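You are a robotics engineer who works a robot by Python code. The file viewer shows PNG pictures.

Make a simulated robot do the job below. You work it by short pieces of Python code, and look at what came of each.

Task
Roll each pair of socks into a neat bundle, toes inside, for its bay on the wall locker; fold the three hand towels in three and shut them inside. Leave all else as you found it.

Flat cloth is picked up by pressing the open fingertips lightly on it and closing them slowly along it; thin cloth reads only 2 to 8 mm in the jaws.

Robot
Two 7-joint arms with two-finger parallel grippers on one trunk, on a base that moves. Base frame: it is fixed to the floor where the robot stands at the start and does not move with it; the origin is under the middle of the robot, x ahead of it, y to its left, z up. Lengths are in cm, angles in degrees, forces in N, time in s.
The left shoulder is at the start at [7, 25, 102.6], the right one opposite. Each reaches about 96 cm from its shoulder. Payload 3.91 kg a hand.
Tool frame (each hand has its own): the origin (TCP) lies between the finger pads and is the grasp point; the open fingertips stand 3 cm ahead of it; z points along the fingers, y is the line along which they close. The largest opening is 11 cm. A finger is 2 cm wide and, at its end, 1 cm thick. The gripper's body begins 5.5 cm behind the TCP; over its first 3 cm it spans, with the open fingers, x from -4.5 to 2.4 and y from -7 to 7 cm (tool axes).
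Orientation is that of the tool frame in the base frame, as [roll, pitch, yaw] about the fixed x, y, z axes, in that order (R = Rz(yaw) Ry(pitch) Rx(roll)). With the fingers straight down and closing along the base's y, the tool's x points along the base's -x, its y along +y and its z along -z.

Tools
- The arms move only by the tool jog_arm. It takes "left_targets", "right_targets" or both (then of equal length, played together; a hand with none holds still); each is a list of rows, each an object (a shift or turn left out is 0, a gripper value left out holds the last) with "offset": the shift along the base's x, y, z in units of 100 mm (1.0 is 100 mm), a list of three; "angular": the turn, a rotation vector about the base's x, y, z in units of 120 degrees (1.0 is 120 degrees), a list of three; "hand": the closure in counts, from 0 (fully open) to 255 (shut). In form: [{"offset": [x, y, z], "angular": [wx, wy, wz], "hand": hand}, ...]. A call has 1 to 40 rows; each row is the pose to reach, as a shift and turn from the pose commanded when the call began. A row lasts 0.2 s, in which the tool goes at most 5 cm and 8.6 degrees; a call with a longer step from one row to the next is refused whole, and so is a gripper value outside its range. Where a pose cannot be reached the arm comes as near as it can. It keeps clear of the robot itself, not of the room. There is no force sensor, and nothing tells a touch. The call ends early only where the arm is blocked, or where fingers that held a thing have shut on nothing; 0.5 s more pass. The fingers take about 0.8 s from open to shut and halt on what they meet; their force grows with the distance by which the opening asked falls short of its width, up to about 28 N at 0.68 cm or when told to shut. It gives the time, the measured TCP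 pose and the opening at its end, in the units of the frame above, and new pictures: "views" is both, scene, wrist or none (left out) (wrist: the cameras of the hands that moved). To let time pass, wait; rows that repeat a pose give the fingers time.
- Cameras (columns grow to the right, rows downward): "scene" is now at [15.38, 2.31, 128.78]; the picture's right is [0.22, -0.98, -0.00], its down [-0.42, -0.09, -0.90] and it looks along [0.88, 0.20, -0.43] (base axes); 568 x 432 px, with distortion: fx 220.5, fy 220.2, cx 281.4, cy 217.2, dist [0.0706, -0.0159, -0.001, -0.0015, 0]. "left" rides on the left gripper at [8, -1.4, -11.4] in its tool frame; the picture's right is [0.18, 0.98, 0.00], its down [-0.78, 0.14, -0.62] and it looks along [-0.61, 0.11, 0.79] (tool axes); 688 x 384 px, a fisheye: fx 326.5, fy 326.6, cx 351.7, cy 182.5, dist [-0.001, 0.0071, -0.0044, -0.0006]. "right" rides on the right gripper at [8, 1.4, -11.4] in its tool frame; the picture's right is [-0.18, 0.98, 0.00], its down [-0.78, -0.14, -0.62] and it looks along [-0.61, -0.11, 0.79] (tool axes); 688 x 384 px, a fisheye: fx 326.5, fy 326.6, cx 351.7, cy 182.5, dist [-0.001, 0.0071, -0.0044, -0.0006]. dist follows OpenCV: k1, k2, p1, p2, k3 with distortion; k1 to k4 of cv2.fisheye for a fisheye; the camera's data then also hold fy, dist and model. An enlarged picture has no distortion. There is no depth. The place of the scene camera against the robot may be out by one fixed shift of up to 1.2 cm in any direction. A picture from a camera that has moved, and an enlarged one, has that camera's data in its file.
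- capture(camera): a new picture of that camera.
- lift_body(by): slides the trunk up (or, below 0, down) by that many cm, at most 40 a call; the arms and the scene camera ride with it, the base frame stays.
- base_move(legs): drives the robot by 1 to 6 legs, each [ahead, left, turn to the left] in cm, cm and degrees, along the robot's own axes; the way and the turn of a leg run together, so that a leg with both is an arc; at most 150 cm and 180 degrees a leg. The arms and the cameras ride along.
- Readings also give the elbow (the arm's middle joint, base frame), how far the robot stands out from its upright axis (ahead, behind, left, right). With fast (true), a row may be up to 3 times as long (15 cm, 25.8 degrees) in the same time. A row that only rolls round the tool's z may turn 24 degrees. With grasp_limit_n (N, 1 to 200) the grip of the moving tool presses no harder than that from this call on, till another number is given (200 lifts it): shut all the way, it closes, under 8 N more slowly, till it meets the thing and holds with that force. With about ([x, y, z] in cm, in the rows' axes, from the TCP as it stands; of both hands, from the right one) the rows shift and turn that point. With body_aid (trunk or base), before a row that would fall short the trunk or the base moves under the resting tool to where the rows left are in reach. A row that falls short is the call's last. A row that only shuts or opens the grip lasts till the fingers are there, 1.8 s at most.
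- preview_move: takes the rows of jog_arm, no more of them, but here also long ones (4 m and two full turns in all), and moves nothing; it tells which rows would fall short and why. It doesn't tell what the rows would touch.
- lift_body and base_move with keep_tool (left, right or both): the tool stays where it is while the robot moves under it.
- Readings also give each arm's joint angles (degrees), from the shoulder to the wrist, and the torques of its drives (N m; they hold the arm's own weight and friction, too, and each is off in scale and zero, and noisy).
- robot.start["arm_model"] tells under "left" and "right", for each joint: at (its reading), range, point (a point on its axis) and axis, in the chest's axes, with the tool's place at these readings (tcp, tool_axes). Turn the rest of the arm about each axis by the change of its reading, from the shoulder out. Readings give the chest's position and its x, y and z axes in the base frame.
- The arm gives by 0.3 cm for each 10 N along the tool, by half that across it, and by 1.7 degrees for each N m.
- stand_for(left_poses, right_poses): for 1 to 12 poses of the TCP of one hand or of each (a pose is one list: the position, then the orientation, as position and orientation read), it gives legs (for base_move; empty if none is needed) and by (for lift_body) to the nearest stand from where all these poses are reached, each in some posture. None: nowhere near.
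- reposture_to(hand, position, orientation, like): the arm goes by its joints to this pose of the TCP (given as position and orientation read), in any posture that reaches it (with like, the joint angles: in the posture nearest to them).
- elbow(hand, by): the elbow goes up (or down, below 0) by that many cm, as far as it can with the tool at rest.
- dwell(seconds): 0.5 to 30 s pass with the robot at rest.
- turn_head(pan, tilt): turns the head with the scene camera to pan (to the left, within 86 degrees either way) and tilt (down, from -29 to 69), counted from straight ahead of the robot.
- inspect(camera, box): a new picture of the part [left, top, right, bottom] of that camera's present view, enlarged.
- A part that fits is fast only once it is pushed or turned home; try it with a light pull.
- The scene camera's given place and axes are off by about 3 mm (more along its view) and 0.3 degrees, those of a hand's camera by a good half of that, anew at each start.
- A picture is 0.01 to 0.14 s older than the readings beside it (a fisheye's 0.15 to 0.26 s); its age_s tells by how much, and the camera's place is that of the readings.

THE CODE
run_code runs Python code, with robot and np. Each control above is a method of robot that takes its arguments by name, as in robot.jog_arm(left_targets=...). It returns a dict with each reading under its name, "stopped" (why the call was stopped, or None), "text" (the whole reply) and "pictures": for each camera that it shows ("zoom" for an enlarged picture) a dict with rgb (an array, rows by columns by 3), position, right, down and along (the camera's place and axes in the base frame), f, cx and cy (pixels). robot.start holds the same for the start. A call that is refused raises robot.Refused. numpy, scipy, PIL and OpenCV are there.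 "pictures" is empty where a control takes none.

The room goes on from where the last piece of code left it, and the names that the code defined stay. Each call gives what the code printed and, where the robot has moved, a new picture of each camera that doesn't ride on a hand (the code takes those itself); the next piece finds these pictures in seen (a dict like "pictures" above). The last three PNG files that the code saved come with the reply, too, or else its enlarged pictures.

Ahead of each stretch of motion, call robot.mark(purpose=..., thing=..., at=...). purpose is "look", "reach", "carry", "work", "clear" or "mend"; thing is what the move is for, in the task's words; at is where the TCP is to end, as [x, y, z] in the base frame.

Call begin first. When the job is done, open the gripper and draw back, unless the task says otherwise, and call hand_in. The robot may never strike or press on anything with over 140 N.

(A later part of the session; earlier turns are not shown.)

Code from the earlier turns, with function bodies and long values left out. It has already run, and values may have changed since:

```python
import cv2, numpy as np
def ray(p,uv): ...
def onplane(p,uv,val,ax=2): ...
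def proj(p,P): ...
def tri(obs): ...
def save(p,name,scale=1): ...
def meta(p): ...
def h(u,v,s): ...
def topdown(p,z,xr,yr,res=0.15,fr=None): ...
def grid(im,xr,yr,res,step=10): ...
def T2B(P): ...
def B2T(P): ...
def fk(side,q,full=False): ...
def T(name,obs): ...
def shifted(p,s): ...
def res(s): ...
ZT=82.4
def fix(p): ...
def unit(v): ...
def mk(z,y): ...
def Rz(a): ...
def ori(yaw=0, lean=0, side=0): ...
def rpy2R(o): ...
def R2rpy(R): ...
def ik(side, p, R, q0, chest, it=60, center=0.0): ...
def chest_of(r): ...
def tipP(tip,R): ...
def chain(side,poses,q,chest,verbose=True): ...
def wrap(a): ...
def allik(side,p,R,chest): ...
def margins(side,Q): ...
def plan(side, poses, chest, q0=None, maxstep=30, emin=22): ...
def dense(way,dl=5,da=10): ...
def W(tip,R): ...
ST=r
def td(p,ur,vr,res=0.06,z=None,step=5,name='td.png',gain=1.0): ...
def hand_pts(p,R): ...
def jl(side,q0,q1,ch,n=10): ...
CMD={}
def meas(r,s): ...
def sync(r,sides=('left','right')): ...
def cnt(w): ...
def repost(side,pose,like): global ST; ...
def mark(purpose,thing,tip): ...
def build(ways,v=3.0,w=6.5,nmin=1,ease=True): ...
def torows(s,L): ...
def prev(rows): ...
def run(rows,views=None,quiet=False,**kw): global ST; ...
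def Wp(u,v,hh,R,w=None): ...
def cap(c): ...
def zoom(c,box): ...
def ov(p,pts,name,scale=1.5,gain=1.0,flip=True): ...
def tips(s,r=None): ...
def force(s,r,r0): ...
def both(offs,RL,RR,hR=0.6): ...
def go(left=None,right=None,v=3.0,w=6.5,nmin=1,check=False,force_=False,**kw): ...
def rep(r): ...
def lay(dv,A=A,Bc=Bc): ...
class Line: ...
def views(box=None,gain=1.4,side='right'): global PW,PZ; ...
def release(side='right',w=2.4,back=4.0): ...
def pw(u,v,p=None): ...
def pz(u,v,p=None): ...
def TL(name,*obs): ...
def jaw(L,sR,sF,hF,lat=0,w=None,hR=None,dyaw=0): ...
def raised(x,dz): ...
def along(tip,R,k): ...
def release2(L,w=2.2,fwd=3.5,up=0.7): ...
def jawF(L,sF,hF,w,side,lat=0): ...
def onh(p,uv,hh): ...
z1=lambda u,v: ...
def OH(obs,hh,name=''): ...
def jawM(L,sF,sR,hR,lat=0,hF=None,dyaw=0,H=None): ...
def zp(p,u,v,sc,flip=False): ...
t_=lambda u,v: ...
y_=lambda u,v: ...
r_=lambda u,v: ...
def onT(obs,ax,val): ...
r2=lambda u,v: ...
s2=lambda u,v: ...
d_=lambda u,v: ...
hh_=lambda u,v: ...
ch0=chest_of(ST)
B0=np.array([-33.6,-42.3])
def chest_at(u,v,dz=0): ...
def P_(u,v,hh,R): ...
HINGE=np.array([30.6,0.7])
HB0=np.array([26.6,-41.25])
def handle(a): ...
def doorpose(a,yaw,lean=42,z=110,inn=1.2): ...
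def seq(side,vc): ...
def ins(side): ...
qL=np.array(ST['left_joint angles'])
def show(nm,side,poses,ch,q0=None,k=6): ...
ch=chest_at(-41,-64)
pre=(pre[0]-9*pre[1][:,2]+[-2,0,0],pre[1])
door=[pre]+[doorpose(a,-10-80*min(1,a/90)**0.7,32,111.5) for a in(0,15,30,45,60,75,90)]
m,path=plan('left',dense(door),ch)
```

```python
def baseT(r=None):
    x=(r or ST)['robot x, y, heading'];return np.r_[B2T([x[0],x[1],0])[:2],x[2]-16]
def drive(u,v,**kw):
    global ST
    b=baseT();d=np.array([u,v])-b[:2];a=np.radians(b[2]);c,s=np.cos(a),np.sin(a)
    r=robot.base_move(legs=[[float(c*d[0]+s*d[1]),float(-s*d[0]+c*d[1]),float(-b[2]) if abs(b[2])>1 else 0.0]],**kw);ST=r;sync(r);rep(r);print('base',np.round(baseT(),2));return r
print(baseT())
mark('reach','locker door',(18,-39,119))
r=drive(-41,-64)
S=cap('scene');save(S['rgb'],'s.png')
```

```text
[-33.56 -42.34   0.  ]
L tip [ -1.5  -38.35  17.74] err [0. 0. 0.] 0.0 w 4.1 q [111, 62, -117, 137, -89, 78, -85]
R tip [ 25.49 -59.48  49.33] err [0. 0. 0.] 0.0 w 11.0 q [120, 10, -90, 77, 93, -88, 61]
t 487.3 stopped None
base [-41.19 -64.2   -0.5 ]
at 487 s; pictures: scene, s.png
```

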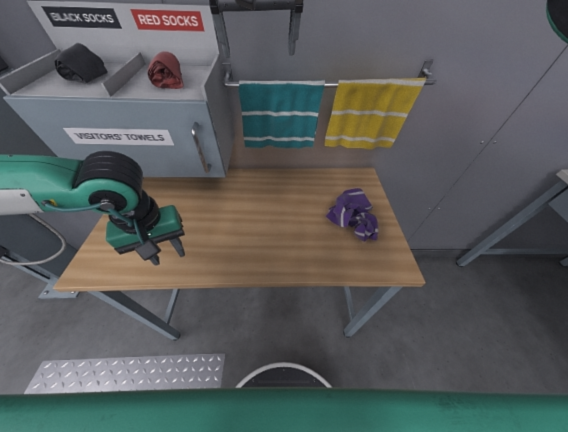

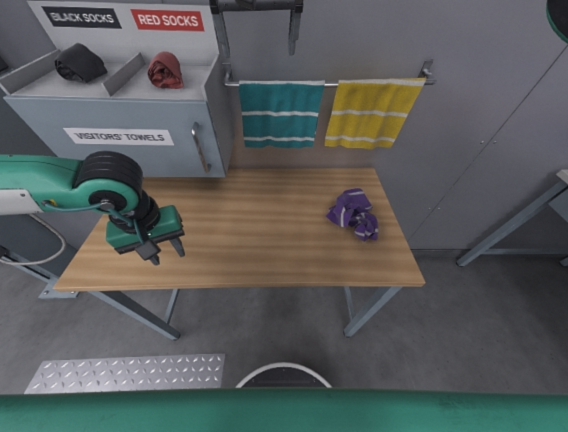

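```python
Z=zoom('scene',[170,60,340,190])
ov(Z,[(29.77,-41.25,115.58),(26.45,-41.25,102.72),(26.88,-41.23,114.89),(30.11,-45.09,120.57),(30.18,-45.18,97.51),(45.3,-75.15,98.74),(45.45,-76.07,118.93),(45.43,-51.09,119.28),(45.97,-79.51,98.8)],'z.png',1.8,gain=1.4,flip=False)
ch=chest_of(ST);qL=np.array(ST['left_joint angles'])
pre=P_(14,-38,37,ori(-10,32,0))
door=[pre]+[doorpose(a,-10-80*min(1,a/90)**0.7,32,111.5) for a in(0,15,30,45,60,75,90)]
m,path=plan('left',dense(door),ch);print(m,np.round(path[0]))
jl('left',qL,path[0],ch)
```

```text
18.997825317034312 [105.  63. -81. 125.  82. -85.  53.]
    [ -2. -38. 103.] z [ 0.  0. -1.] umax 6 zmin 100 elb [-14.  -5. 130.]
    [ -3. -46. 106.] z [-0.1 -0.4 -0.9] umax 7 zmin 102 elb [-14.  -4. 130.]
    [ -3. -52. 112.] z [-0.1 -0.7 -0.7] umax 7 zmin 108 elb [-14.  -4. 130.]
    [ -0. -56. 118.] z [-0.  -0.9 -0.4] umax 7 zmin 116 elb [-14.  -4. 129.]
    [  4. -57. 125.] z [ 0.2 -1.  -0.2] umax 10 zmin 119 elb [-14.  -4. 129.]
    [  9. -55. 130.] z [ 0.4 -0.9  0. ] umax 13 zmin 121 elb [-14.  -4. 129.]
    [ 15. -52. 132.] z [ 0.7 -0.7  0. ] umax 17 zmin 125 elb [-14.  -4. 129.]
    [ 18. -48. 131.] z [ 0.8 -0.5 -0.1] umax 23 zmin 125 elb [-14.  -4. 129.]
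    [ 19. -44. 128.] z [ 0.9 -0.3 -0.3] umax 24 zmin 124 elb [-14.  -4. 129.]
    [ 17. -40. 125.] z [ 0.8 -0.2 -0.6] umax 22 zmin 122 elb [-14.  -4. 129.]
    [ 12. -38. 122.] z [ 0.5 -0.1 -0.8] umax 15 zmin 120 elb [-14.  -4. 129.]
at 487 s; pictures: z.png
```

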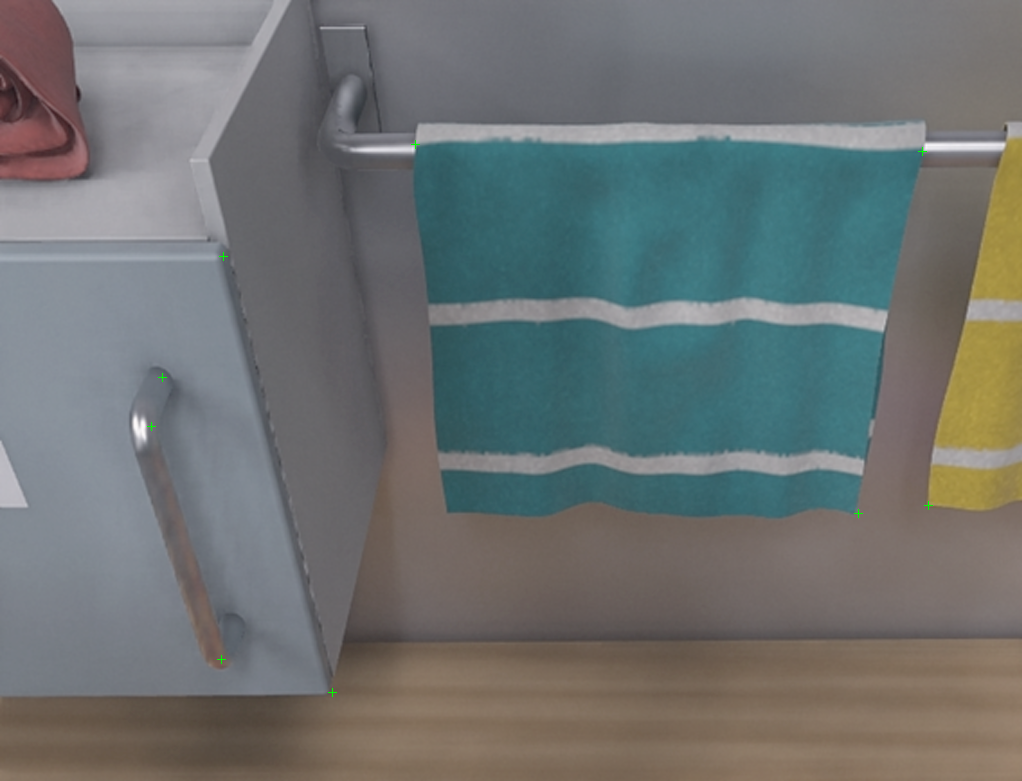

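```python
print(np.round(onT(zp(Z,172,520,1.8),1,-41.25),2),np.round(onT(zp(Z,200,612,1.8),1,-41.25),2))
mark('reach','teal hand towel',(41,-73,ZT+45))
go(right=[Wp(33,-68,49,ori(48,14,-14),7),Wp(41,-73,45,ori(90,0,-28),5.0)],v=3.5,w=8)
mark('reach','locker door',(27.5,-41.4,110))
repost('left',pre,path[0])
PL=cap('left');ov(PL,[(26.3,-41.25,z) for z in(104,107,110,113)],'l.png',gain=1.3)
```

```text
[ 25.92 -41.25 110.93] [ 25.75 -41.25 106.09]
L tip [ -1.5  -38.39  17.74] err [ 0.01 -0.04  0.  ] 0.1 w 4.1 q [111, 62, -117, 137, -89, 78, -85]
R tip [ 40.99 -73.02  44.93] err [-0.01 -0.02 -0.07] 0.4 w 4.99 q [112, 13, -93, 55, 88, -82, -48]
t 489.9 stopped None
L tip [ 14.05 -38.02  36.99] err [0. 0. 0.] 0.0 w 4.1 q [102, 63, -79, 126, 82, -86, 53]
R tip [ 40.97 -73.04  45.01] err [-0.03 -0.03  0.01] 0.2 w 4.99 q [112, 13, -93, 55, 88, -82, -48]
t 494.9 stopped None
at 495 s; pictures: scene, l.png
```

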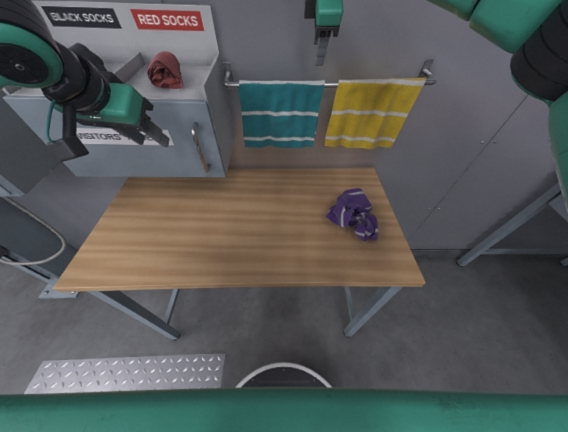

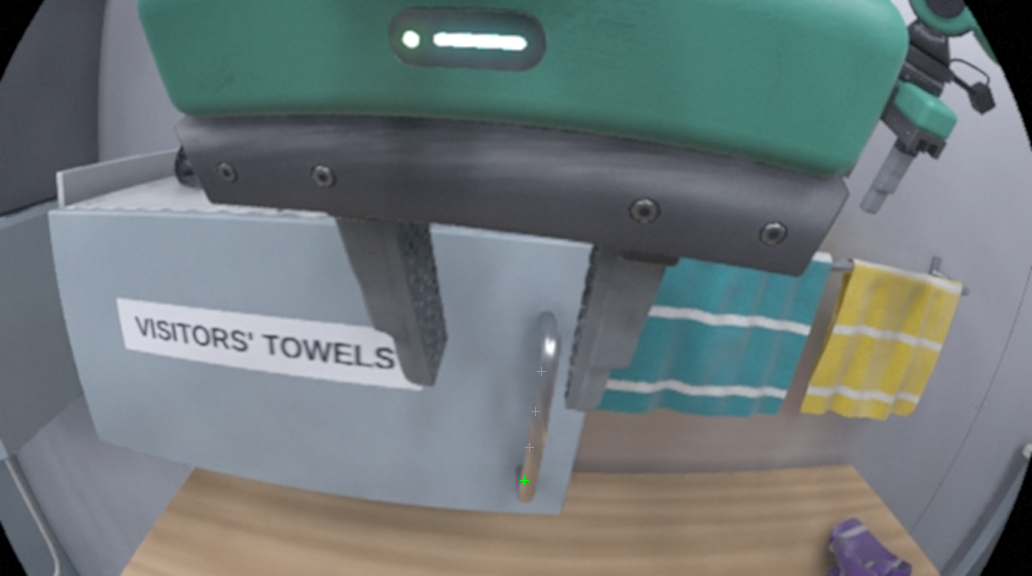

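```python
HB0=np.array([26.1,-41.5])
def dp(a,w=None):
    x=doorpose(a,-10-80*min(1,max(a,0)/90)**0.8,32,111.3,inn=1.6);return (x[0],x[1],w)
g=dp(0,4.6)
go(left=[(g[0]-5*g[1][:,2]+[-1.0,0,-0.5],g[1],4.6),g],v=[2.6,1.6],quiet=True)
r0=go(left=[dp(0,0)],nmin=3,grasp_limit_n=200)
mark('work','locker door',np.r_[handle(90),110])
r=go(left=[dp(a) for a in(2,5,9,14)],v=1.5,nmin=1)
print(force('left',r,r0))
```

```text
L tip [ 27.64 -41.75  26.33] err [-0.03  0.01 -0.  ] 0.4 w 1.19 q [91, 49, -85, 106, 68, -74, 50]
R tip [ 40.98 -73.    45.01] err [-0.02  0.    0.01] 0.2 w 4.99 q [112, 13, -93, 55, 88, -82, -48]
t 498.3 stopped None
L tip [ 17.32 -40.09  26.32] err [-0.13 -0.18 -0.02] 0.4 w 1.19 q [89, 64, -83, 122, 76, -68, 34]
R tip [ 40.95 -73.02  45.06] err [-0.04 -0.01  0.06] 0.2 w 4.99 q [112, 13, -93, 55, 88, -82, -48]
t 500.2 stopped None
[-4.12 -1.54  1.87]
at 500 s; pictures: scene
```

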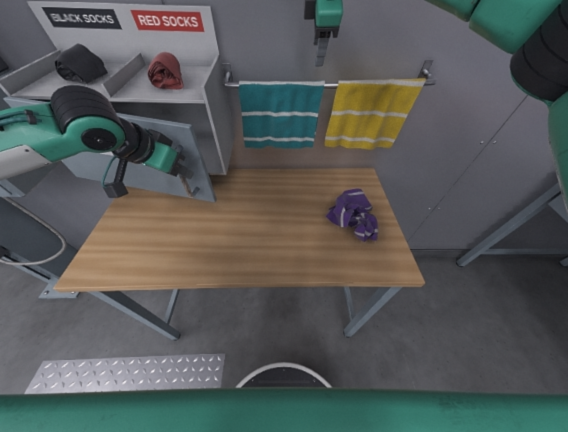

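```python
r=go(left=[dp(a) for a in range(20,57,6)],v=2.8)
print(force('left',r,r0))
e=meas(r,'left')[0]-CMD['left'][0]
if np.linalg.norm(e)<0.5 and r['left_width']>0.9:
    r=go(left=[dp(a) for a in (62,68,74,80,85)],v=2.6)
    print(force('left',r,r0))
```

```text
L tip [ -6.89 -21.01  26.24] err [-0.67 -0.39 -0.1 ] 0.3 w 1.19 q [90, 113, -83, 130, 119, -74, -50]
R tip [ 40.74 -73.03  45.14] err [-0.26 -0.02  0.14] 0.2 w 4.99 q [111, 12, -93, 54, 88, -82, -49]
t 502.9 stopped None
[-16.57  -2.14  11.33]
at 503 s; pictures: scene
```

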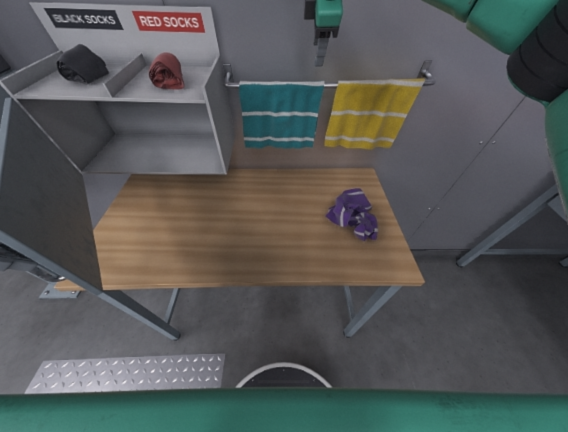

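```python
HINGE=np.array([29.75,1.1])
r=go(left=[dp(a) for a in (61,67,73,79,84,88)],v=2.6)
print(force('left',r,r0))
PL=cap('left');ov(PL,[],'l.png',gain=1.3)
S=cap('scene');Zi=zoom('scene',[60,70,250,200]);ov(Zi,[],'zi.png',1.8,gain=1.5,flip=False)
```

```text
L tip [-12.2    1.48  26.31] err [ 0.72 -0.17 -0.03] 0.3 w 1.19 q [91, 113, -85, 93, 121, -105, -102]
R tip [ 41.19 -73.    44.86] err [ 0.2   0.   -0.14] 0.3 w 4.99 q [112, 13, -93, 55, 88, -82, -48]
t 505.3 stopped None
[22.54  5.22  4.17]
at 505 s; pictures: scene, l.png, zi.png
```

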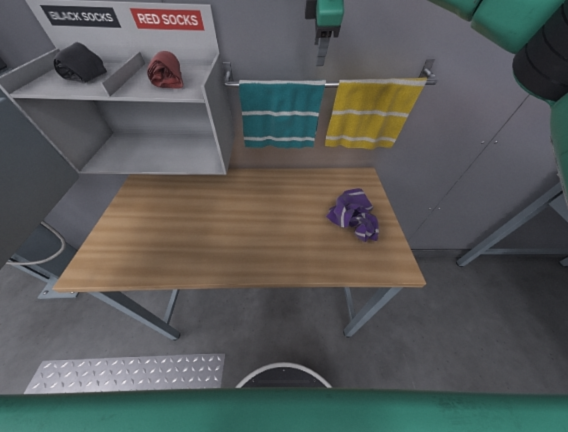

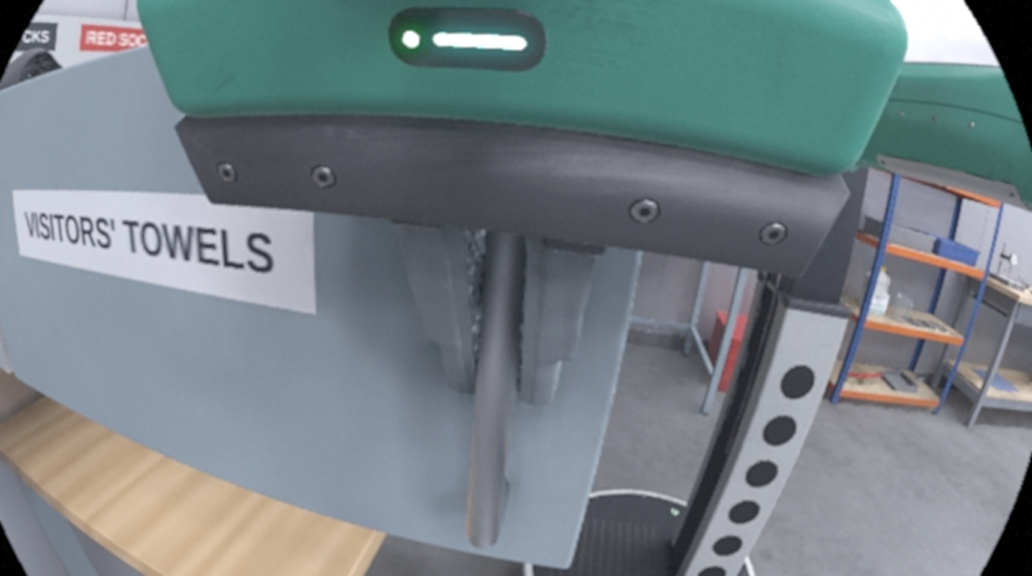

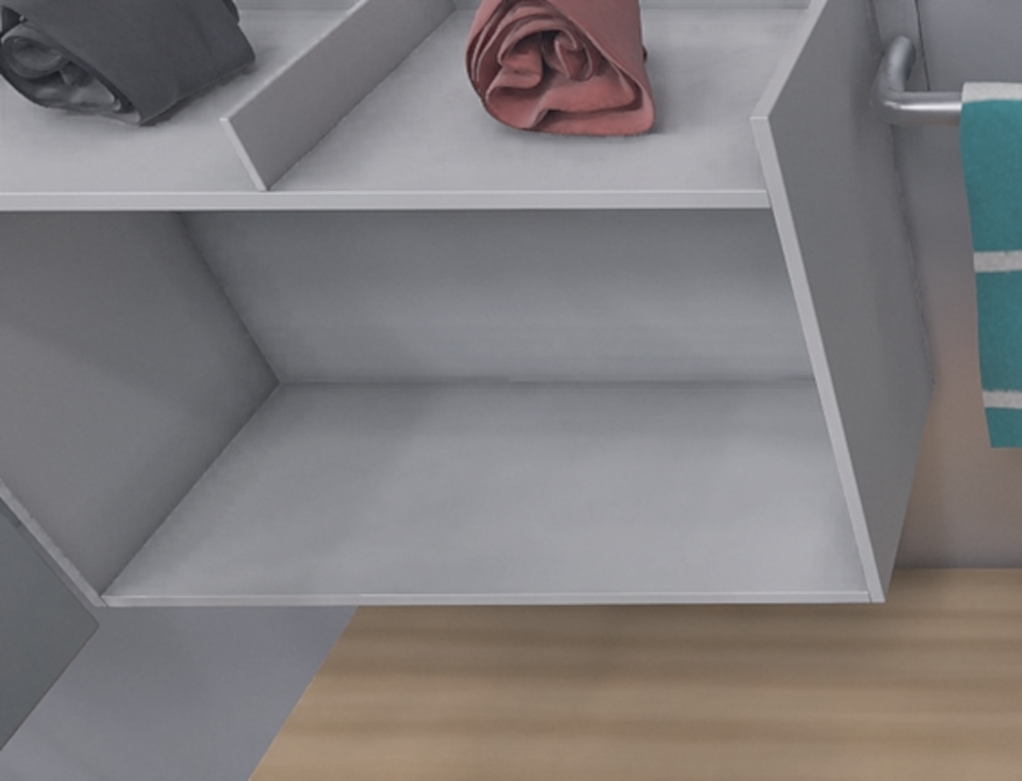

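```python
DOORLOG=[(14,np.array([17.32,-40.09])),(56,np.array([-6.89,-21.01])),(88,np.array([-12.2,1.48]))]
mark('clear','locker door',(-10,7,127))
p,R=meas(ST,'left')
go(left=[(p,R,4.6)],nmin=2,quiet=True)
mark('reach','teal hand towel',(41,-54,ZT+45))
ws=[(p-7*R[:,2]+[0,1.5,0],R,4.6),Wp(-9,6,45,ori(-90,26,4),5),Wp(3,-12,49,ori(-90,16,12),5),Wp(26,-42,50,ori(-90,5,24),5),Wp(41,-54,45,ori(-90,0,28),5)]
go(left=ws,v=[2.5,3.5,4.2,4.2,3.5],w=8)
PL=cap('left');ov(PL,[],'l.png',gain=1.3);PR=cap('right');ov(PR,[],'r.png',gain=1.3)
```

```text
preview(29 rows): left hand would fall short: row 25, 26, 27, 28, 29 (row 25: joint 2 at its end (1 is at the shoulder); short by 1.3 cm and 0.0 degrees; another posture of the arm reaches the last pose; with body_aid the robot looks for a place from which the rows are in reach)
Traceback (most recent call last):
  File "code158", line 8, in <module>
    go(left=ws,v=[2.5,3.5,4.2,4.2,3.5],w=8)
    ~~^^^^^^^^^^^^^^^^^^^^^^^^^^^^^^^^^^^^^
  File "code23", line 10, in go
    if not ok and not force_: raise RuntimeError('preview failed')
                              ^^^^^^^^^^^^^^^^^^^^^^^^^^^^^^^^^^^^
RuntimeError: preview failed
at 506 s; pictures: scene
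```

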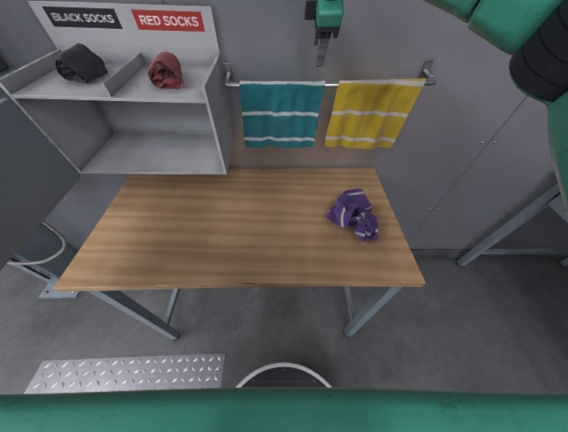

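```python
go(left=ws[:2],v=[2.5,3.5],w=8)
ch=chest_of(ST);qL=np.array(ST['left_joint angles'])
tgt=P_(39,-54,47,ori(-90,0,28))
m,path=plan('left',dense([tgt,P_(46.3,-54,36,ori(-90,0,28)),P_(38,-54,38,ori(-90,0,35))]),ch);print(m,np.round(path[0]))
qt=min([q for q in allik('left',tgt[0],tgt[1],ch)[0]],key=lambda q:np.abs(q-np.array(ST['right_joint angles'])).max());print(qt)
jl('left',qL,qt,ch)
```

```text
L tip [-9.04  6.04 44.98] err [-0.05  0.05 -0.02] 0.2 w 4.9 q [42, 112, -29, 75, 129, -114, -106]
R tip [ 40.94 -72.96  45.01] err [-0.06  0.05  0.01] 0.2 w 4.99 q [111, 13, -93, 55, 87, -82, -48]
t 508.3 stopped None
31.1751924642399 [115.  16. -95.  59.  90. -83. -47.]
[112.79  15.81 -90.96  58.64  86.61 -85.44 -46.71]
    [-10.   7. 130.] z [ 0.1 -0.4 -0.9] umax -3 zmin 127 elb [-41.  -1. 135.]
    [ -5.   7. 123.] z [ 0.1 -0.5 -0.9] umax 2 zmin 121 elb [-38.   1. 129.]
    [  2.   5. 118.] z [ 0.1 -0.5 -0.8] umax 8 zmin 115 elb [-33.   1. 125.]
    [  9.   1. 115.] z [ 0.1 -0.6 -0.8] umax 16 zmin 112 elb [-27.   1. 122.]
    [ 16.  -5. 113.] z [ 0.1 -0.5 -0.8] umax 23 zmin 110 elb [-21.  -1. 120.]
    [ 22. -12. 113.] z [ 0.1 -0.5 -0.9] umax 30 zmin 110 elb [-14.  -4. 120.]
    [ 28. -20. 115.] z [ 0.1 -0.4 -0.9] umax 35 zmin 112 elb [ -9.  -8. 122.]
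    [ 33. -28. 118.] z [ 0.1 -0.3 -0.9] umax 39 zmin 115 elb [ -4. -12. 125.]
    [ 36. -37. 122.] z [ 0.2 -0.2 -1. ] umax 42 zmin 118 elb [ -0. -18. 129.]
    [ 37. -45. 127.] z [ 0.3 -0.1 -0.9] umax 44 zmin 122 elb [  2. -24. 134.]
    [ 38. -54. 132.] z [ 0.5  0.  -0.9] umax 44 zmin 127 elb [  2. -30. 138.]
at 508 s; pictures: scene
```

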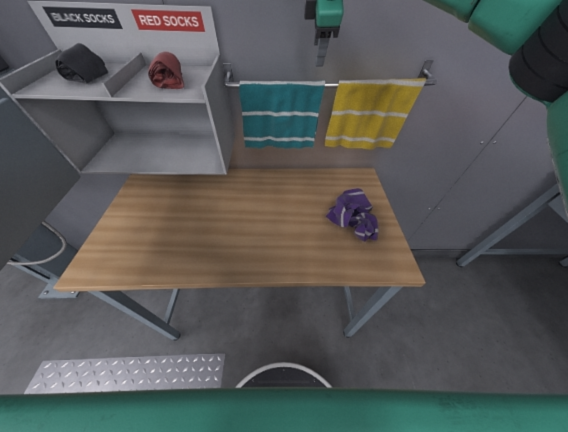

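```python
end=[Wp(24,-48,45,ori(-90,2,27),5),Wp(41,-54,45,ori(-90,0,28),5)]
V={'a':[Wp(-4,-8,44,ori(-90,20,10),5),Wp(3,-22,40,ori(-90,12,18),5)]+end,
   'b':[Wp(-4,-9,44,ori(-90,20,10),5),Wp(2,-22,33,ori(-90,12,18),5),Wp(12,-36,33,ori(-90,6,22),5)]+end,
   'c':[Wp(-2,-9,44,ori(-90,14,20),5),Wp(8,-20,36,ori(-90,4,35),5),Wp(16,-35,36,ori(-90,2,35),5)]+end}
for k,ws in V.items(): print(k,end=' ');go(left=ws,v=4,w=8,check=True)
```

```text
a preview(21 rows): left hand would fall short: row 18, 19, 20, 21 (row 18: joint 1, 2 at its end (1 is at the shoulder); short by 1.9 cm and 0.0 degrees; another posture of the arm reaches the last pose; with body_aid the robot looks for a place from which the rows are in reach)
b preview(23 rows): left hand would fall short: row 20, 21, 22, 23 (row 20: joint 1, 2 at its end (1 is at the shoulder); short by 1.8 cm and 0.0 degrees; another posture of the arm reaches the last pose; with body_aid the robot looks for a place from which the rows are in reach)
c preview(22 rows): left hand would fall short: row 19, 20, 21, 22 (row 19: joint 2 at its end (1 is at the shoulder); short by 1.7 cm and 0.0 degrees; another posture of the arm reaches the last pose; with body_aid the robot looks for a place from which the rows are in reach)
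at 508 s; pictures: scene
```

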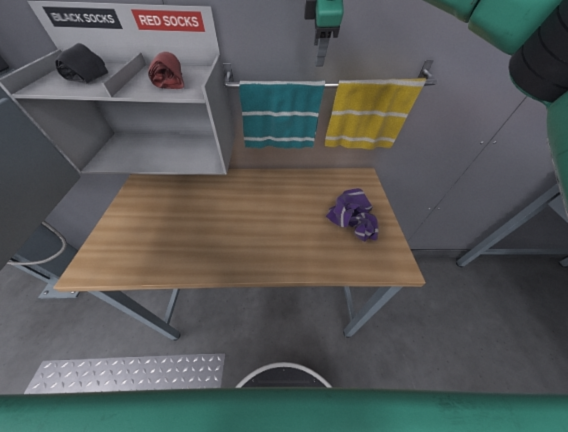

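```python
def armpts(side,q,ch):
    t,R,P,A=fk(side,q,True);p=ch[0]+ch[1]@t;Rr=ch[1]@R
    L=[[0,3,3],[0,-3,3],[-4.5,7,-5.5],[-4.5,-7,-5.5],[2.4,7,-5.5],[2.4,-7,-5.5],[10.5,0,-10],[10.5,0,-13],[-8,0,-14],[-4.5,7,-10],[-4.5,-7,-10]]
    H=[(x,0.5) for x in p+np.array(L)@Rr.T]
    el=ch[0]+ch[1]@P[3];wr=p-19*Rr[:,2]
    H+=[(el+(wr-el)*s,7-2*s) for s in np.linspace(0,1,6)]
    return H
def boxd(x,lo,hi): return np.linalg.norm(np.maximum(0,np.maximum(np.array(lo)-x,x-np.array(hi))))
BOX=[((-16.5,-2.5,97),(31,5,121)),((31,-45.3,97),(55,1,124)),((36,-40,121),(50,-5,128)),((53,-200,0),(60,50,200)),((44,-110,97),(48,-45,120.2)),((0,-106,0),(54,1,82.4))]
def clear(side,q0,q1,ch,n=14):
    return min(min(boxd(x,*b)-r_ for x,r_ in armpts(side,q0+(q1-q0)*s,ch) for b in BOX) for s in np.linspace(0,1,n+1))
res=[]
for tp in[(39,-54,47),(30,-52,50),(20,-45,52),(12,-35,52),(8,-28,52),(20,-45,56)]:
    tg=P_(*tp,ori(-90,0,28));Q,el=allik('left',tg[0],tg[1],ch)
    ok=(margins('left',Q).min(1)>10)&(Q[:,1]<75)&(Q[:,5]<0)
    best=sorted([(clear('left',qL,q,ch),np.round(q).tolist()) for q in Q[ok][::2]])[-2:]
    print(tp,best)
```

```text
(39, -54, 47) [(np.float64(-5.789723225842883), [121.0, 15.0, -107.0, 59.0, 101.0, -77.0, -47.0]), (np.float64(-5.7638608483239775), [124.0, 13.0, -115.0, 59.0, 108.0, -73.0, -48.0])]
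(30, -52, 50) [(np.float64(-4.370966594608225), [136.0, 22.0, -119.0, 79.0, 111.0, -72.0, -40.0]), (np.float64(-4.010080778579229), [140.0, 19.0, -127.0, 79.0, 118.0, -68.0, -42.0])]
(20, -45, 52) [(np.float64(-1.5862922023911352), [151.0, 34.0, -126.0, 98.0, 115.0, -72.0, -38.0]), (np.float64(-1.5763652286837644), [156.0, 30.0, -134.0, 98.0, 121.0, -66.0, -41.0])]
(12, -35, 52) [(np.float64(-0.5), [146.0, 56.0, -108.0, 111.0, 105.0, -89.0, -37.0]), (np.float64(-0.5), [156.0, 54.0, -121.0, 111.0, 110.0, -83.0, -39.0])]
(8, -28, 52) [(np.float64(-0.5), [150.0, 67.0, -109.0, 115.0, 105.0, -95.0, -44.0]), (np.float64(-0.3781211780571567), [133.0, 68.0, -88.0, 115.0, 101.0, -102.0, -42.0])]
(20, -45, 56) [(np.float64(-1.588156452669037), [147.0, 35.0, -116.0, 93.0, 112.0, -81.0, -39.0]), (np.float64(-1.5795574246501722), [157.0, 29.0, -133.0, 93.0, 125.0, -70.0, -44.0])]
at 508 s; pictures: none, as the robot has not moved
```

```python
go(left=[Wp(-4,-7,46.5,ori(-90,20,10),5),Wp(2,-21,47,ori(-90,10,20),5)],v=4,w=8)
ch=chest_of(ST);qL=np.array(ST['left_joint angles'])
for tp in[(39,-54,47),(30,-52,50),(20,-45,50),(12,-35,48)]:
    tg=P_(*tp,ori(-90,0,28));Q,el=allik('left',tg[0],tg[1],ch)
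    ok=(margins('left',Q).min(1)>10)&(Q[:,1]<75)&(Q[:,5]<0)
    best=sorted([(round(clear('left',qL,q,ch),1),np.round(q).tolist()) for q in Q[ok][::2]])[-3:]
    print(tp,best)
```

```text
L tip [  1.93 -20.99  47.  ] err [-0.07  0.01 -0.01] 0.3 w 4.9 q [24, 119, 1, 116, 128, -78, -68]
R tip [ 40.93 -72.91  45.03] err [-0.06  0.1   0.03] 0.2 w 4.99 q [111, 13, -93, 54, 87, -82, -48]
t 510.5 stopped None
(39, -54, 47) [(np.float64(-5.8), [109.0, 16.0, -83.0, 59.0, 80.0, -89.0, -47.0]), (np.float64(-5.8), [131.0, 9.0, -130.0, 59.0, 123.0, -66.0, -52.0]), (np.float64(-5.7), [105.0, 15.0, -75.0, 59.0, 73.0, -93.0, -48.0])]
(30, -52, 50) [(np.float64(-5.5), [140.0, 19.0, -127.0, 79.0, 118.0, -68.0, -42.0]), (np.float64(-5.0), [131.0, 24.0, -111.0, 79.0, 105.0, -77.0, -38.0]), (np.float64(-4.9), [136.0, 22.0, -119.0, 79.0, 111.0, -72.0, -40.0])]
(20, -45, 50) [(np.float64(-2.1), [147.0, 36.0, -122.0, 101.0, 111.0, -73.0, -35.0]), (np.float64(-2.0), [140.0, 39.0, -113.0, 101.0, 105.0, -79.0, -33.0]), (np.float64(-1.9), [153.0, 33.0, -131.0, 101.0, 116.0, -67.0, -37.0])]
(12, -35, 48) [(np.float64(1.5), [137.0, 59.0, -102.0, 116.0, 100.0, -90.0, -34.0]), (np.float64(1.8), [158.0, 54.0, -129.0, 116.0, 108.0, -76.0, -38.0]), (np.float64(2.1), [148.0, 57.0, -116.0, 116.0, 104.0, -83.0, -36.0])]
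at 511 s; pictures: scene
```

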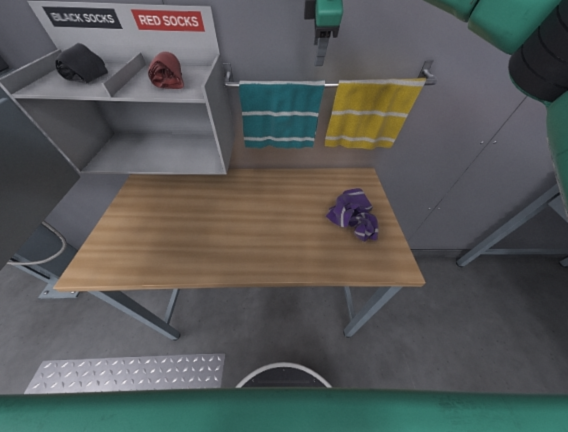

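```python
p,R=meas(ST,'left');Q,el=allik('left',p,R,ch);E=el@ch[1].T+ch[0]
ok=(margins('left',Q).min(1)>0)&(Q[:,5]<0)
for q,e in list(zip(Q[ok],E[ok]))[::2]: print(np.round(q).astype(int),np.round(e))
for tp,o in[((12,-35,48),ori(-90,0,28)),((10,-40,48),ori(-90,0,28)),((8,-45,48),ori(-90,0,20)),((14,-50,48),ori(-90,0,20))]:
    tg=P_(*tp,o);Q,el=allik('left',tg[0],tg[1],ch)
    ok=(margins('left',Q).min(1)>8)&(Q[:,1]<80)&(Q[:,5]<0)
    best=sorted([(round(clear('left',qL,q,ch),1),np.round(q).tolist()) for q in Q[ok][::2]])[-3:]
    print(tp,best)
jl('left',qL,np.array(best[-1][1]),ch)
```

```text
[ 170  -13  129  116 -139  -67 -157] [-25. -46. 162.]
[ 164  -17  123  116 -133  -72 -163] [-22. -49. 160.]
[ 158  -20  117  116 -128  -78 -167] [-19. -51. 159.]
[ 152  -22  110  116 -123  -83 -171] [-15. -52. 156.]
[  83   81  -34  116  107 -111  -50] [-26.   0. 124.]
[ 126   84  -82  116  111 -105  -53] [-29.   1. 127.]
[ -54   96   98  116  111 -105  -53] [-29.   1. 127.]
[ -2  98  42 116 114 -98 -56] [-32.   1. 130.]
[ 15 104  20 116 118 -92 -59] [-34.  -0. 134.]
[ 21 110  10 116 121 -86 -62] [-37.  -1. 137.]
[ 23 117   3 116 126 -80 -66] [-39.  -3. 141.]
[ 23 123  -1 116 131 -74 -70] [-40.  -5. 144.]
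[ 23 130  -5 116 136 -69 -75] [-41.  -8. 148.]
[ 21 136  -9 116 142 -65 -81] [-42. -11. 151.]
[ 20 143 -13 116 149 -61 -88] [-42. -14. 154.]
(12, -35, 48) [(np.float64(1.5), [137.0, 59.0, -102.0, 116.0, 100.0, -90.0, -34.0]), (np.float64(1.8), [158.0, 54.0, -129.0, 116.0, 108.0, -76.0, -38.0]), (np.float64(2.1), [148.0, 57.0, -116.0, 116.0, 104.0, -83.0, -36.0])]
(10, -40, 48) [(np.float64(0.3), [136.0, 54.0, -98.0, 119.0, 101.0, -90.0, -26.0]), (np.float64(1.2), [146.0, 53.0, -112.0, 119.0, 105.0, -84.0, -28.0]), (np.float64(1.5), [156.0, 50.0, -123.0, 119.0, 109.0, -77.0, -30.0])]
(8, -45, 48) [(np.float64(-0.2), [147.0, 44.0, -112.0, 116.0, 115.0, -84.0, -25.0]), (np.float64(-0.1), [155.0, 41.0, -122.0, 116.0, 120.0, -78.0, -28.0]), (np.float64(-0.1), [162.0, 38.0, -131.0, 116.0, 125.0, -72.0, -32.0])]
(14, -50, 48) [(np.float64(-2.7), [144.0, 34.0, -115.0, 105.0, 116.0, -79.0, -27.0]), (np.float64(-2.3), [156.0, 27.0, -132.0, 105.0, 127.0, -68.0, -34.0]), (np.float64(-2.2), [151.0, 31.0, -124.0, 105.0, 121.0, -73.0, -30.0])]
    [  1. -20. 132.] z [ 0.3 -0.2 -0.9] umax 7 zmin 127 elb [-40.  -4. 142.]
    [  1. -18. 130.] z [ 0.4 -0.3 -0.9] umax 8 zmin 125 elb [-40.  -1. 135.]
    [  3. -19. 127.] z [ 0.4 -0.5 -0.8] umax 9 zmin 123 elb [-38.   1. 129.]
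    [  5. -22. 126.] z [ 0.4 -0.6 -0.7] umax 12 zmin 122 elb [-33.   1. 125.]
    [  8. -27. 126.] z [ 0.3 -0.7 -0.7] umax 15 zmin 122 elb [-28.   1. 123.]
    [ 10. -33. 126.] z [ 0.2 -0.7 -0.7] umax 17 zmin 123 elb [-21.  -1. 124.]
    [ 12. -39. 127.] z [ 0.2 -0.7 -0.7] umax 18 zmin 124 elb [-16.  -3. 127.]
    [ 12. -45. 129.] z [ 0.1 -0.6 -0.8] umax 19 zmin 125 elb [-12.  -6. 132.]
    [ 12. -49. 130.] z [ 0.2 -0.4 -0.9] umax 19 zmin 126 elb [-11. -10. 139.]
    [ 12. -50. 131.] z [ 0.2 -0.2 -0.9] umax 19 zmin 127 elb [-12. -15. 147.]
    [ 13. -50. 134.] z [ 0.4 -0.  -0.9] umax 20 zmin 129 elb [-16. -20. 154.]
at 511 s; pictures: none, as the robot has not moved
```

```python
cand=[]
for tp,o in[((2,-21,47),ori(-90,10,20)),((4,-26,50),ori(-90,6,22)),((6,-28,54),ori(-90,4,24)),((3,-28,52),ori(-90,4,24)),((8,-32,54),ori(-90,2,26))]:
    tg=P_(*tp,o);Q,el=allik('left',tg[0],tg[1],ch)
    ok=(margins('left',Q).min(1)>6)&(Q[:,1]<86)&(Q[:,5]<0)&(Q[:,0]>60)&(Q[:,0]<150)
    best=sorted([(round(clear('left',qL,q,ch),1),np.round(q).tolist()) for q in Q[ok]])[-2:]
    print(tp,best)
    if best: cand.append((best[-1][0],tg,best[-1][1]))
```

```text
(2, -21, 47) [(np.float64(4.5), [98.0, 83.0, -52.0, 116.0, 109.0, -108.0, -52.0]), (np.float64(6.0), [125.0, 84.0, -81.0, 116.0, 111.0, -105.0, -53.0])]
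(4, -26, 50) [(np.float64(4.3), [126.0, 75.0, -80.0, 116.0, 109.0, -106.0, -44.0]), (np.float64(5.2), [139.0, 75.0, -94.0, 116.0, 110.0, -102.0, -46.0])]
(6, -28, 54) [(np.float64(3.5), [133.0, 68.0, -85.0, 111.0, 108.0, -106.0, -43.0]), (np.float64(4.2), [142.0, 68.0, -96.0, 111.0, 110.0, -102.0, -44.0])]
(3, -28, 52) [(np.float64(4.9), [138.0, 72.0, -90.0, 117.0, 110.0, -104.0, -41.0]), (np.float64(5.3), [149.0, 72.0, -102.0, 117.0, 112.0, -101.0, -42.0])]
(8, -32, 54) [(np.float64(3.0), [142.0, 62.0, -98.0, 112.0, 108.0, -98.0, -39.0]), (np.float64(3.4), [149.0, 62.0, -106.0, 112.0, 110.0, -95.0, -41.0])]
at 511 s; pictures: none, as the robot has not moved
```

```python
repost('left',cand[1][1],cand[1][2])
go(left=[Wp(26,-45,50,ori(-90,2,26),5),Wp(41,-54,45,ori(-90,0,28),5)],v=[4.2,3.5],w=8)
PL=cap('left');ov(PL,[],'l.png',gain=1.3);PR=cap('right');ov(PR,[],'r.png',gain=1.3)
```

```text
Traceback (most recent call last):
  File "code165", line 2, in <module>
    repost('left',cand[1][1],cand[1][2])
    ~~~~~~^^^^^^^^^^^^^^^^^^^^^^^^^^^^^^
  File "code15", line 18, in repost
    r=robot.reposture_to(hand=side,position=T2B(p).tolist(),orientation=R2rpy(RT@R).tolist(),like=[float(x) for x in like])
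Refused: it found no way there; nothing moved
at 511 s; pictures: scene
```

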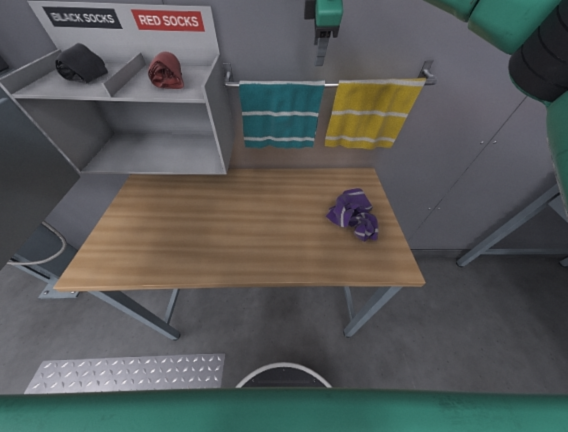

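```python
def sink(side,q0,q1,ch):
    Z=[(ch[0]+ch[1]@fk(side,q0+(q1-q0)*s,True)[0])[2] for s in np.linspace(0,1,15)];return min(Z[0],Z[-1])-min(Z)
cand=[]
for tp,o in[((2,-21,47),ori(-90,10,20)),((4,-26,46),ori(-90,6,22)),((4,-26,43),ori(-90,6,22)),((6,-28,41),ori(-90,4,24)),((2,-24,44),ori(-90,8,20)),((4,-26,50),ori(-90,6,22))]:
    tg=P_(*tp,o);Q,el=allik('left',tg[0],tg[1],ch)
    ok=(margins('left',Q).min(1)>3)&(Q[:,1]<87)&(Q[:,5]<0)&(Q[:,0]>40)&(Q[:,0]<150)
    L=[(round(clear('left',qL,q,ch),1),round(sink('left',qL,q,ch),1),np.round(q).astype(int).tolist()) for q in Q[ok]]
    print(tp,L)
    cand+=[(c,s,tg,q) for c,s,q in L]
```

```text
(2, -21, 47) [(np.float64(2.5), np.float64(1.9), [83, 80, -35, 116, 107, -111, -51]), (np.float64(4.5), np.float64(2.5), [98, 83, -52, 116, 109, -108, -52]), (np.float64(6.0), np.float64(3.6), [125, 84, -81, 116, 111, -105, -53])]
(4, -26, 46) [(np.float64(-1.0), np.float64(3.1), [90, 74, -44, 121, 102, -110, -42]), (np.float64(1.2), np.float64(3.4), [100, 76, -56, 121, 104, -107, -43]), (np.float64(3.4), np.float64(3.8), [114, 78, -71, 121, 105, -104, -44]), (np.float64(4.9), np.float64(4.4), [129, 78, -88, 121, 107, -100, -45]), (np.float64(5.2), np.float64(5.0), [145, 78, -106, 121, 109, -97, -46])]
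(4, -26, 43) [(np.float64(-1.6), np.float64(1.5), [78, 75, -34, 124, 100, -109, -42]), (np.float64(0.4), np.float64(1.7), [87, 77, -45, 124, 101, -106, -43]), (np.float64(2.5), np.float64(2.0), [100, 79, -60, 124, 103, -102, -44]), (np.float64(4.5), np.float64(2.6), [119, 80, -80, 124, 104, -99, -45]), (np.float64(5.0), np.float64(3.3), [139, 80, -103, 124, 106, -95, -46])]
(6, -28, 41) [(np.float64(-4.8), np.float64(1.4), [74, 70, -33, 126, 93, -110, -40]), (np.float64(-3.1), np.float64(1.5), [80, 72, -41, 126, 94, -106, -40]), (np.float64(-1.0), np.float64(1.6), [89, 75, -51, 126, 96, -102, -40]), (np.float64(1.2), np.float64(1.8), [101, 77, -65, 126, 97, -99, -41]), (np.float64(3.3), np.float64(2.2), [115, 78, -81, 126, 99, -95, -41]), (np.float64(4.0), np.float64(2.7), [132, 78, -99, 126, 100, -92, -42]), (np.float64(4.2), np.float64(3.0), [146, 77, -116, 126, 102, -88, -42])]
(2, -24, 44) [(np.float64(1.7), np.float64(1.3), [80, 79, -35, 122, 105, -109, -46]), (np.float64(3.7), np.float64(1.7), [94, 82, -51, 122, 107, -105, -47]), (np.float64(5.3), np.float64(2.5), [118, 83, -77, 122, 108, -102, -48]), (np.float64(5.8), np.float64(3.6), [147, 83, -109, 122, 110, -98, -49])]
(4, -26, 50) [(np.float64(2.6), np.float64(2.8), [115, 74, -66, 116, 107, -109, -43]), (np.float64(4.3), np.float64(3.3), [126, 75, -80, 116, 109, -106, -44]), (np.float64(5.2), np.float64(3.8), [139, 75, -94, 116, 110, -102, -46])]
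at 511 s; pictures: none, as the robot has not moved
```

```python
done=False
for c,s,tg,q in sorted([x for x in cand if x[0]>=4.4],key=lambda x:x[1]):
    try:
        repost('left',tg,q);done=True;break
    except robot.Refused as e: print(q,e)
if done and ST['left_joint angles'][1]<90:
    go(left=[Wp(26,-45,49,ori(-90,2,26),5),Wp(41,-54,45,ori(-90,0,28),5)],v=[4.2,3.5],w=8)
    PL=cap('left');ov(PL,[],'l.png',gain=1.3);PR=cap('right');ov(PR,[],'r.png',gain=1.3)
```

```text
L tip [  2.01 -21.01  47.05] err [0. 0. 0.] 0.0 w 4.9 q [24, 117, 2, 116, 126, -79, -66]
R tip [ 40.96 -73.04  45.  ] err [-0.04 -0.03  0.  ] 0.2 w 4.99 q [111, 13, -93, 54, 87, -82, -48]
t 511.4 stopped None
at 511 s; pictures: scene
```

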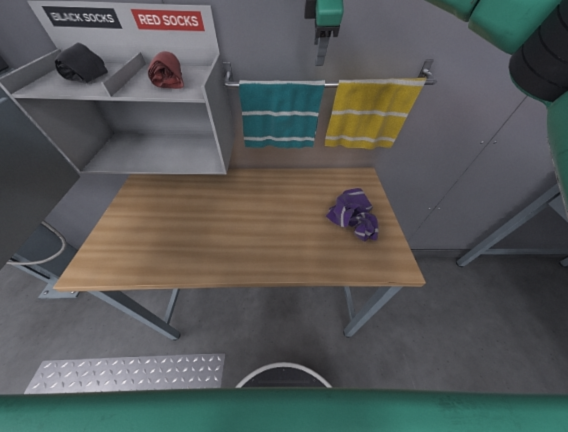

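```python
S=cap('scene');print(np.round(onT((S,np.array([[459,262.]])),2,0),1),np.round(onT((S,np.array([[558,173.]])),2,85),1))
mark('reach','yellow hand towel',(41,-83,ZT+45))
r=drive(-41,-86)
ch=chest_of(ST);qL=np.array(ST['left_joint angles'])
cand=[]
for tp in[(39,-80,47),(30,-76,48),(22,-70,47),(14,-60,46),(12,-57,44)]:
    tg=P_(*tp,ori(-90,0,28));Q,el=allik('left',tg[0],tg[1],ch)
    ok=(margins('left',Q).min(1)>12)&(Q[:,1]<75)&(Q[:,5]<0)&(Q[:,0]<145)
    L=[(round(float(clear('left',qL,q,ch)),1),round(float(sink('left',qL,q,ch)),1),np.round(q).astype(int).tolist()) for q in Q[ok][::2]]
    print(tp,L);cand+=[(c,s,tg,q) for c,s,q in L]
```

```text
[  51.5 -190.1    0. ] [  45.1 -173.2   85. ]
L tip [  2.26 -43.07  47.01] err [0. 0. 0.] 0.0 w 4.9 q [24, 117, 2, 116, 126, -79, -66]
R tip [ 41.13 -95.07  45.03] err [0. 0. 0.] 0.0 w 4.99 q [111, 13, -93, 54, 87, -83, -48]
t 513.7 stopped None
base [-40.93 -86.29  -0.5 ]
(39, -80, 47) [(-0.5, 12.0, [97, 7, -55, 56, 53, -102, -51]), (-0.5, 12.3, [100, 9, -62, 56, 61, -99, -49]), (-0.2, 12.5, [103, 10, -70, 56, 68, -96, -47]), (-0.5, 12.8, [107, 11, -78, 56, 75, -92, -46]), (-0.5, 13.1, [110, 11, -86, 56, 82, -88, -45]), (-0.5, 13.4, [114, 12, -94, 56, 89, -84, -45]), (-0.5, 13.8, [118, 11, -101, 56, 96, -80, -45]), (1.0, 14.2, [121, 10, -109, 56, 103, -77, -46]), (1.0, 14.7, [125, 9, -117, 56, 110, -73, -47]), (0.7, 15.3, [128, 7, -124, 56, 118, -69, -49]), (1.9, 15.9, [131, 5, -132, 56, 126, -66, -51])]
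(30, -76, 48) [(4.8, 9.9, [105, 23, -72, 81, 76, -101, -35]), (4.8, 9.9, [111, 24, -81, 81, 82, -95, -34]), (5.3, 9.9, [116, 25, -89, 81, 88, -90, -34]), (5.4, 9.9, [122, 25, -98, 81, 94, -85, -34]), (5.2, 9.9, [127, 23, -106, 81, 100, -79, -34]), (5.8, 10.0, [132, 22, -114, 81, 106, -74, -36]), (6.5, 10.0, [137, 19, -122, 81, 113, -69, -38]), (6.8, 10.2, [141, 16, -130, 81, 120, -64, -40])]
(22, -70, 47) [(11.3, 8.7, [109, 37, -76, 100, 84, -100, -28]), (11.3, 8.5, [116, 38, -86, 100, 89, -94, -28]), (11.3, 8.4, [124, 38, -96, 100, 94, -87, -28]), (11.7, 8.4, [131, 37, -106, 100, 99, -81, -29]), (11.5, 8.3, [138, 35, -115, 100, 104, -75, -30]), (12.0, 8.3, [144, 32, -124, 100, 110, -69, -32])]
(14, -60, 46) [(13.9, 6.4, [111, 55, -74, 116, 90, -101, -30]), (14.1, 6.5, [122, 56, -88, 116, 94, -94, -30]), (14.3, 6.6, [134, 56, -102, 116, 98, -87, -31]), (14.4, 6.7, [144, 53, -116, 116, 102, -80, -32])]
(12, -57, 44) [(14.0, 4.8, [105, 61, -69, 120, 89, -102, -32]), (14.2, 5.0, [119, 62, -85, 120, 93, -95, -32]), (14.6, 5.1, [133, 62, -102, 120, 96, -88, -32])]
at 514 s; pictures: scene
```

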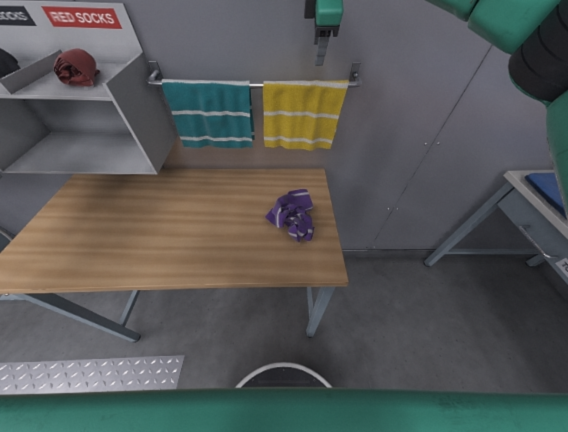

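```python
cand=[]
for tp in[(20,-68,38),(16,-63,39),(14,-60,40),(22,-70,36)]:
    tg=P_(*tp,ori(-90,0,28));Q,el=allik('left',tg[0],tg[1],ch)
    ok=(margins('left',Q).min(1)>18)&(Q[:,1]<75)&(Q[:,5]<0)&(Q[:,0]<125)
    L=[(round(float(clear('left',qL,q,ch)),1),round(float(sink('left',qL,q,ch)),1),np.round(q).astype(int).tolist()) for q in Q[ok][::2]]
    print(tp,L);cand+=[(c,s,tg,q) for c,s,q in L[-1:]]
for c,s,tg,q in cand:
    if s>4.2 or c<6: continue
    try:
        repost('left',tg,q);break
    except robot.Refused as e: print(q,e)
```

```text
(20, -68, 38) [(11.7, 3.9, [101, 44, -77, 111, 79, -95, -24]), (12.0, 3.7, [110, 44, -88, 111, 83, -89, -23]), (12.2, 3.4, [119, 44, -99, 111, 87, -82, -22])]
(16, -63, 39) [(13.9, 3.5, [105, 53, -78, 118, 83, -95, -25]), (13.9, 3.4, [116, 53, -92, 118, 87, -88, -25])]
(14, -60, 40) [(14.0, 3.5, [108, 58, -80, 121, 86, -94, -28]), (14.2, 3.4, [121, 59, -95, 121, 90, -87, -27])]
(22, -70, 36) [(10.2, 3.5, [98, 40, -78, 108, 75, -94, -24]), (10.7, 3.2, [107, 41, -88, 108, 80, -88, -22]), (10.8, 3.0, [115, 41, -99, 108, 84, -81, -21]), (11.3, 2.7, [123, 39, -109, 108, 88, -74, -21])]
L tip [ 19.98 -68.07  38.  ] err [0. 0. 0.] 0.0 w 4.9 q [116, 44, -96, 112, 86, -84, -22]
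R tip [ 41.16 -95.15  45.02] err [ 0.03 -0.08 -0.01] 0.0 w 4.99 q [112, 13, -93, 55, 88, -82, -48]
t 518.0 stopped None
at 518 s; pictures: scene
```

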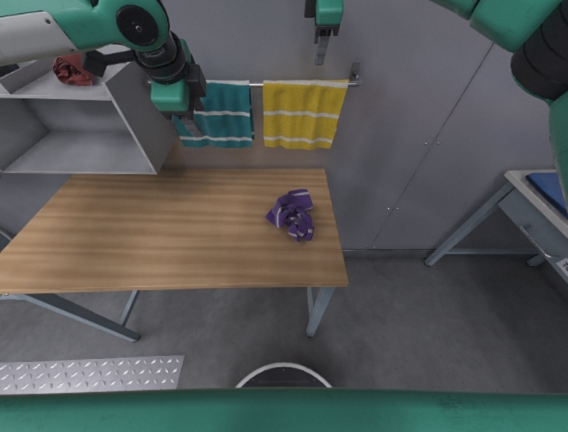

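```python
oL=lambda s,lean=0,dy=0:ori(-90+dy,lean,s)
oR=lambda s,lean=0,dy=0:ori(90+dy,lean,-s)
mark('reach','yellow hand towel',(46.3,-82.8,118))
go(left=[Wp(33,-78,44,oL(28),5),Wp(42.8,-82.8,42.5,oL(28),5)],right=[Wp(41.8,-100,44.5,oR(28),5),Wp(42.8,-102.3,42.5,oR(28),5)],v=3.5)
PL=cap('left');ov(PL,[(46.3,v,118.8) for v in(-78,-82.8,-90)],'l.png',gain=1.3);PR=cap('right');ov(PR,[(46.3,v,118.8) for v in(-106,-102.3,-95)],'r.png',gain=1.3)
Z=zoom('scene',[240,40,375,160]);ov(Z,[(46.3,v,118.8) for v in(-78,-106)],'z.png',1.8,gain=1.3,flip=False)
```

```text
L tip [ 42.98 -82.79  42.29] err [ 0.18  0.02 -0.21] 0.4 w 4.9 q [110, 6, -95, 47, 88, -80, -47]
R tip [  42.83 -102.67   42.55] err [ 0.03 -0.37  0.05] 0.1 w 4.99 q [109, 20, -93, 57, 86, -80, -53]
t 520.9 stopped None
at 521 s; pictures: scene, l.png, r.png, z.png
```

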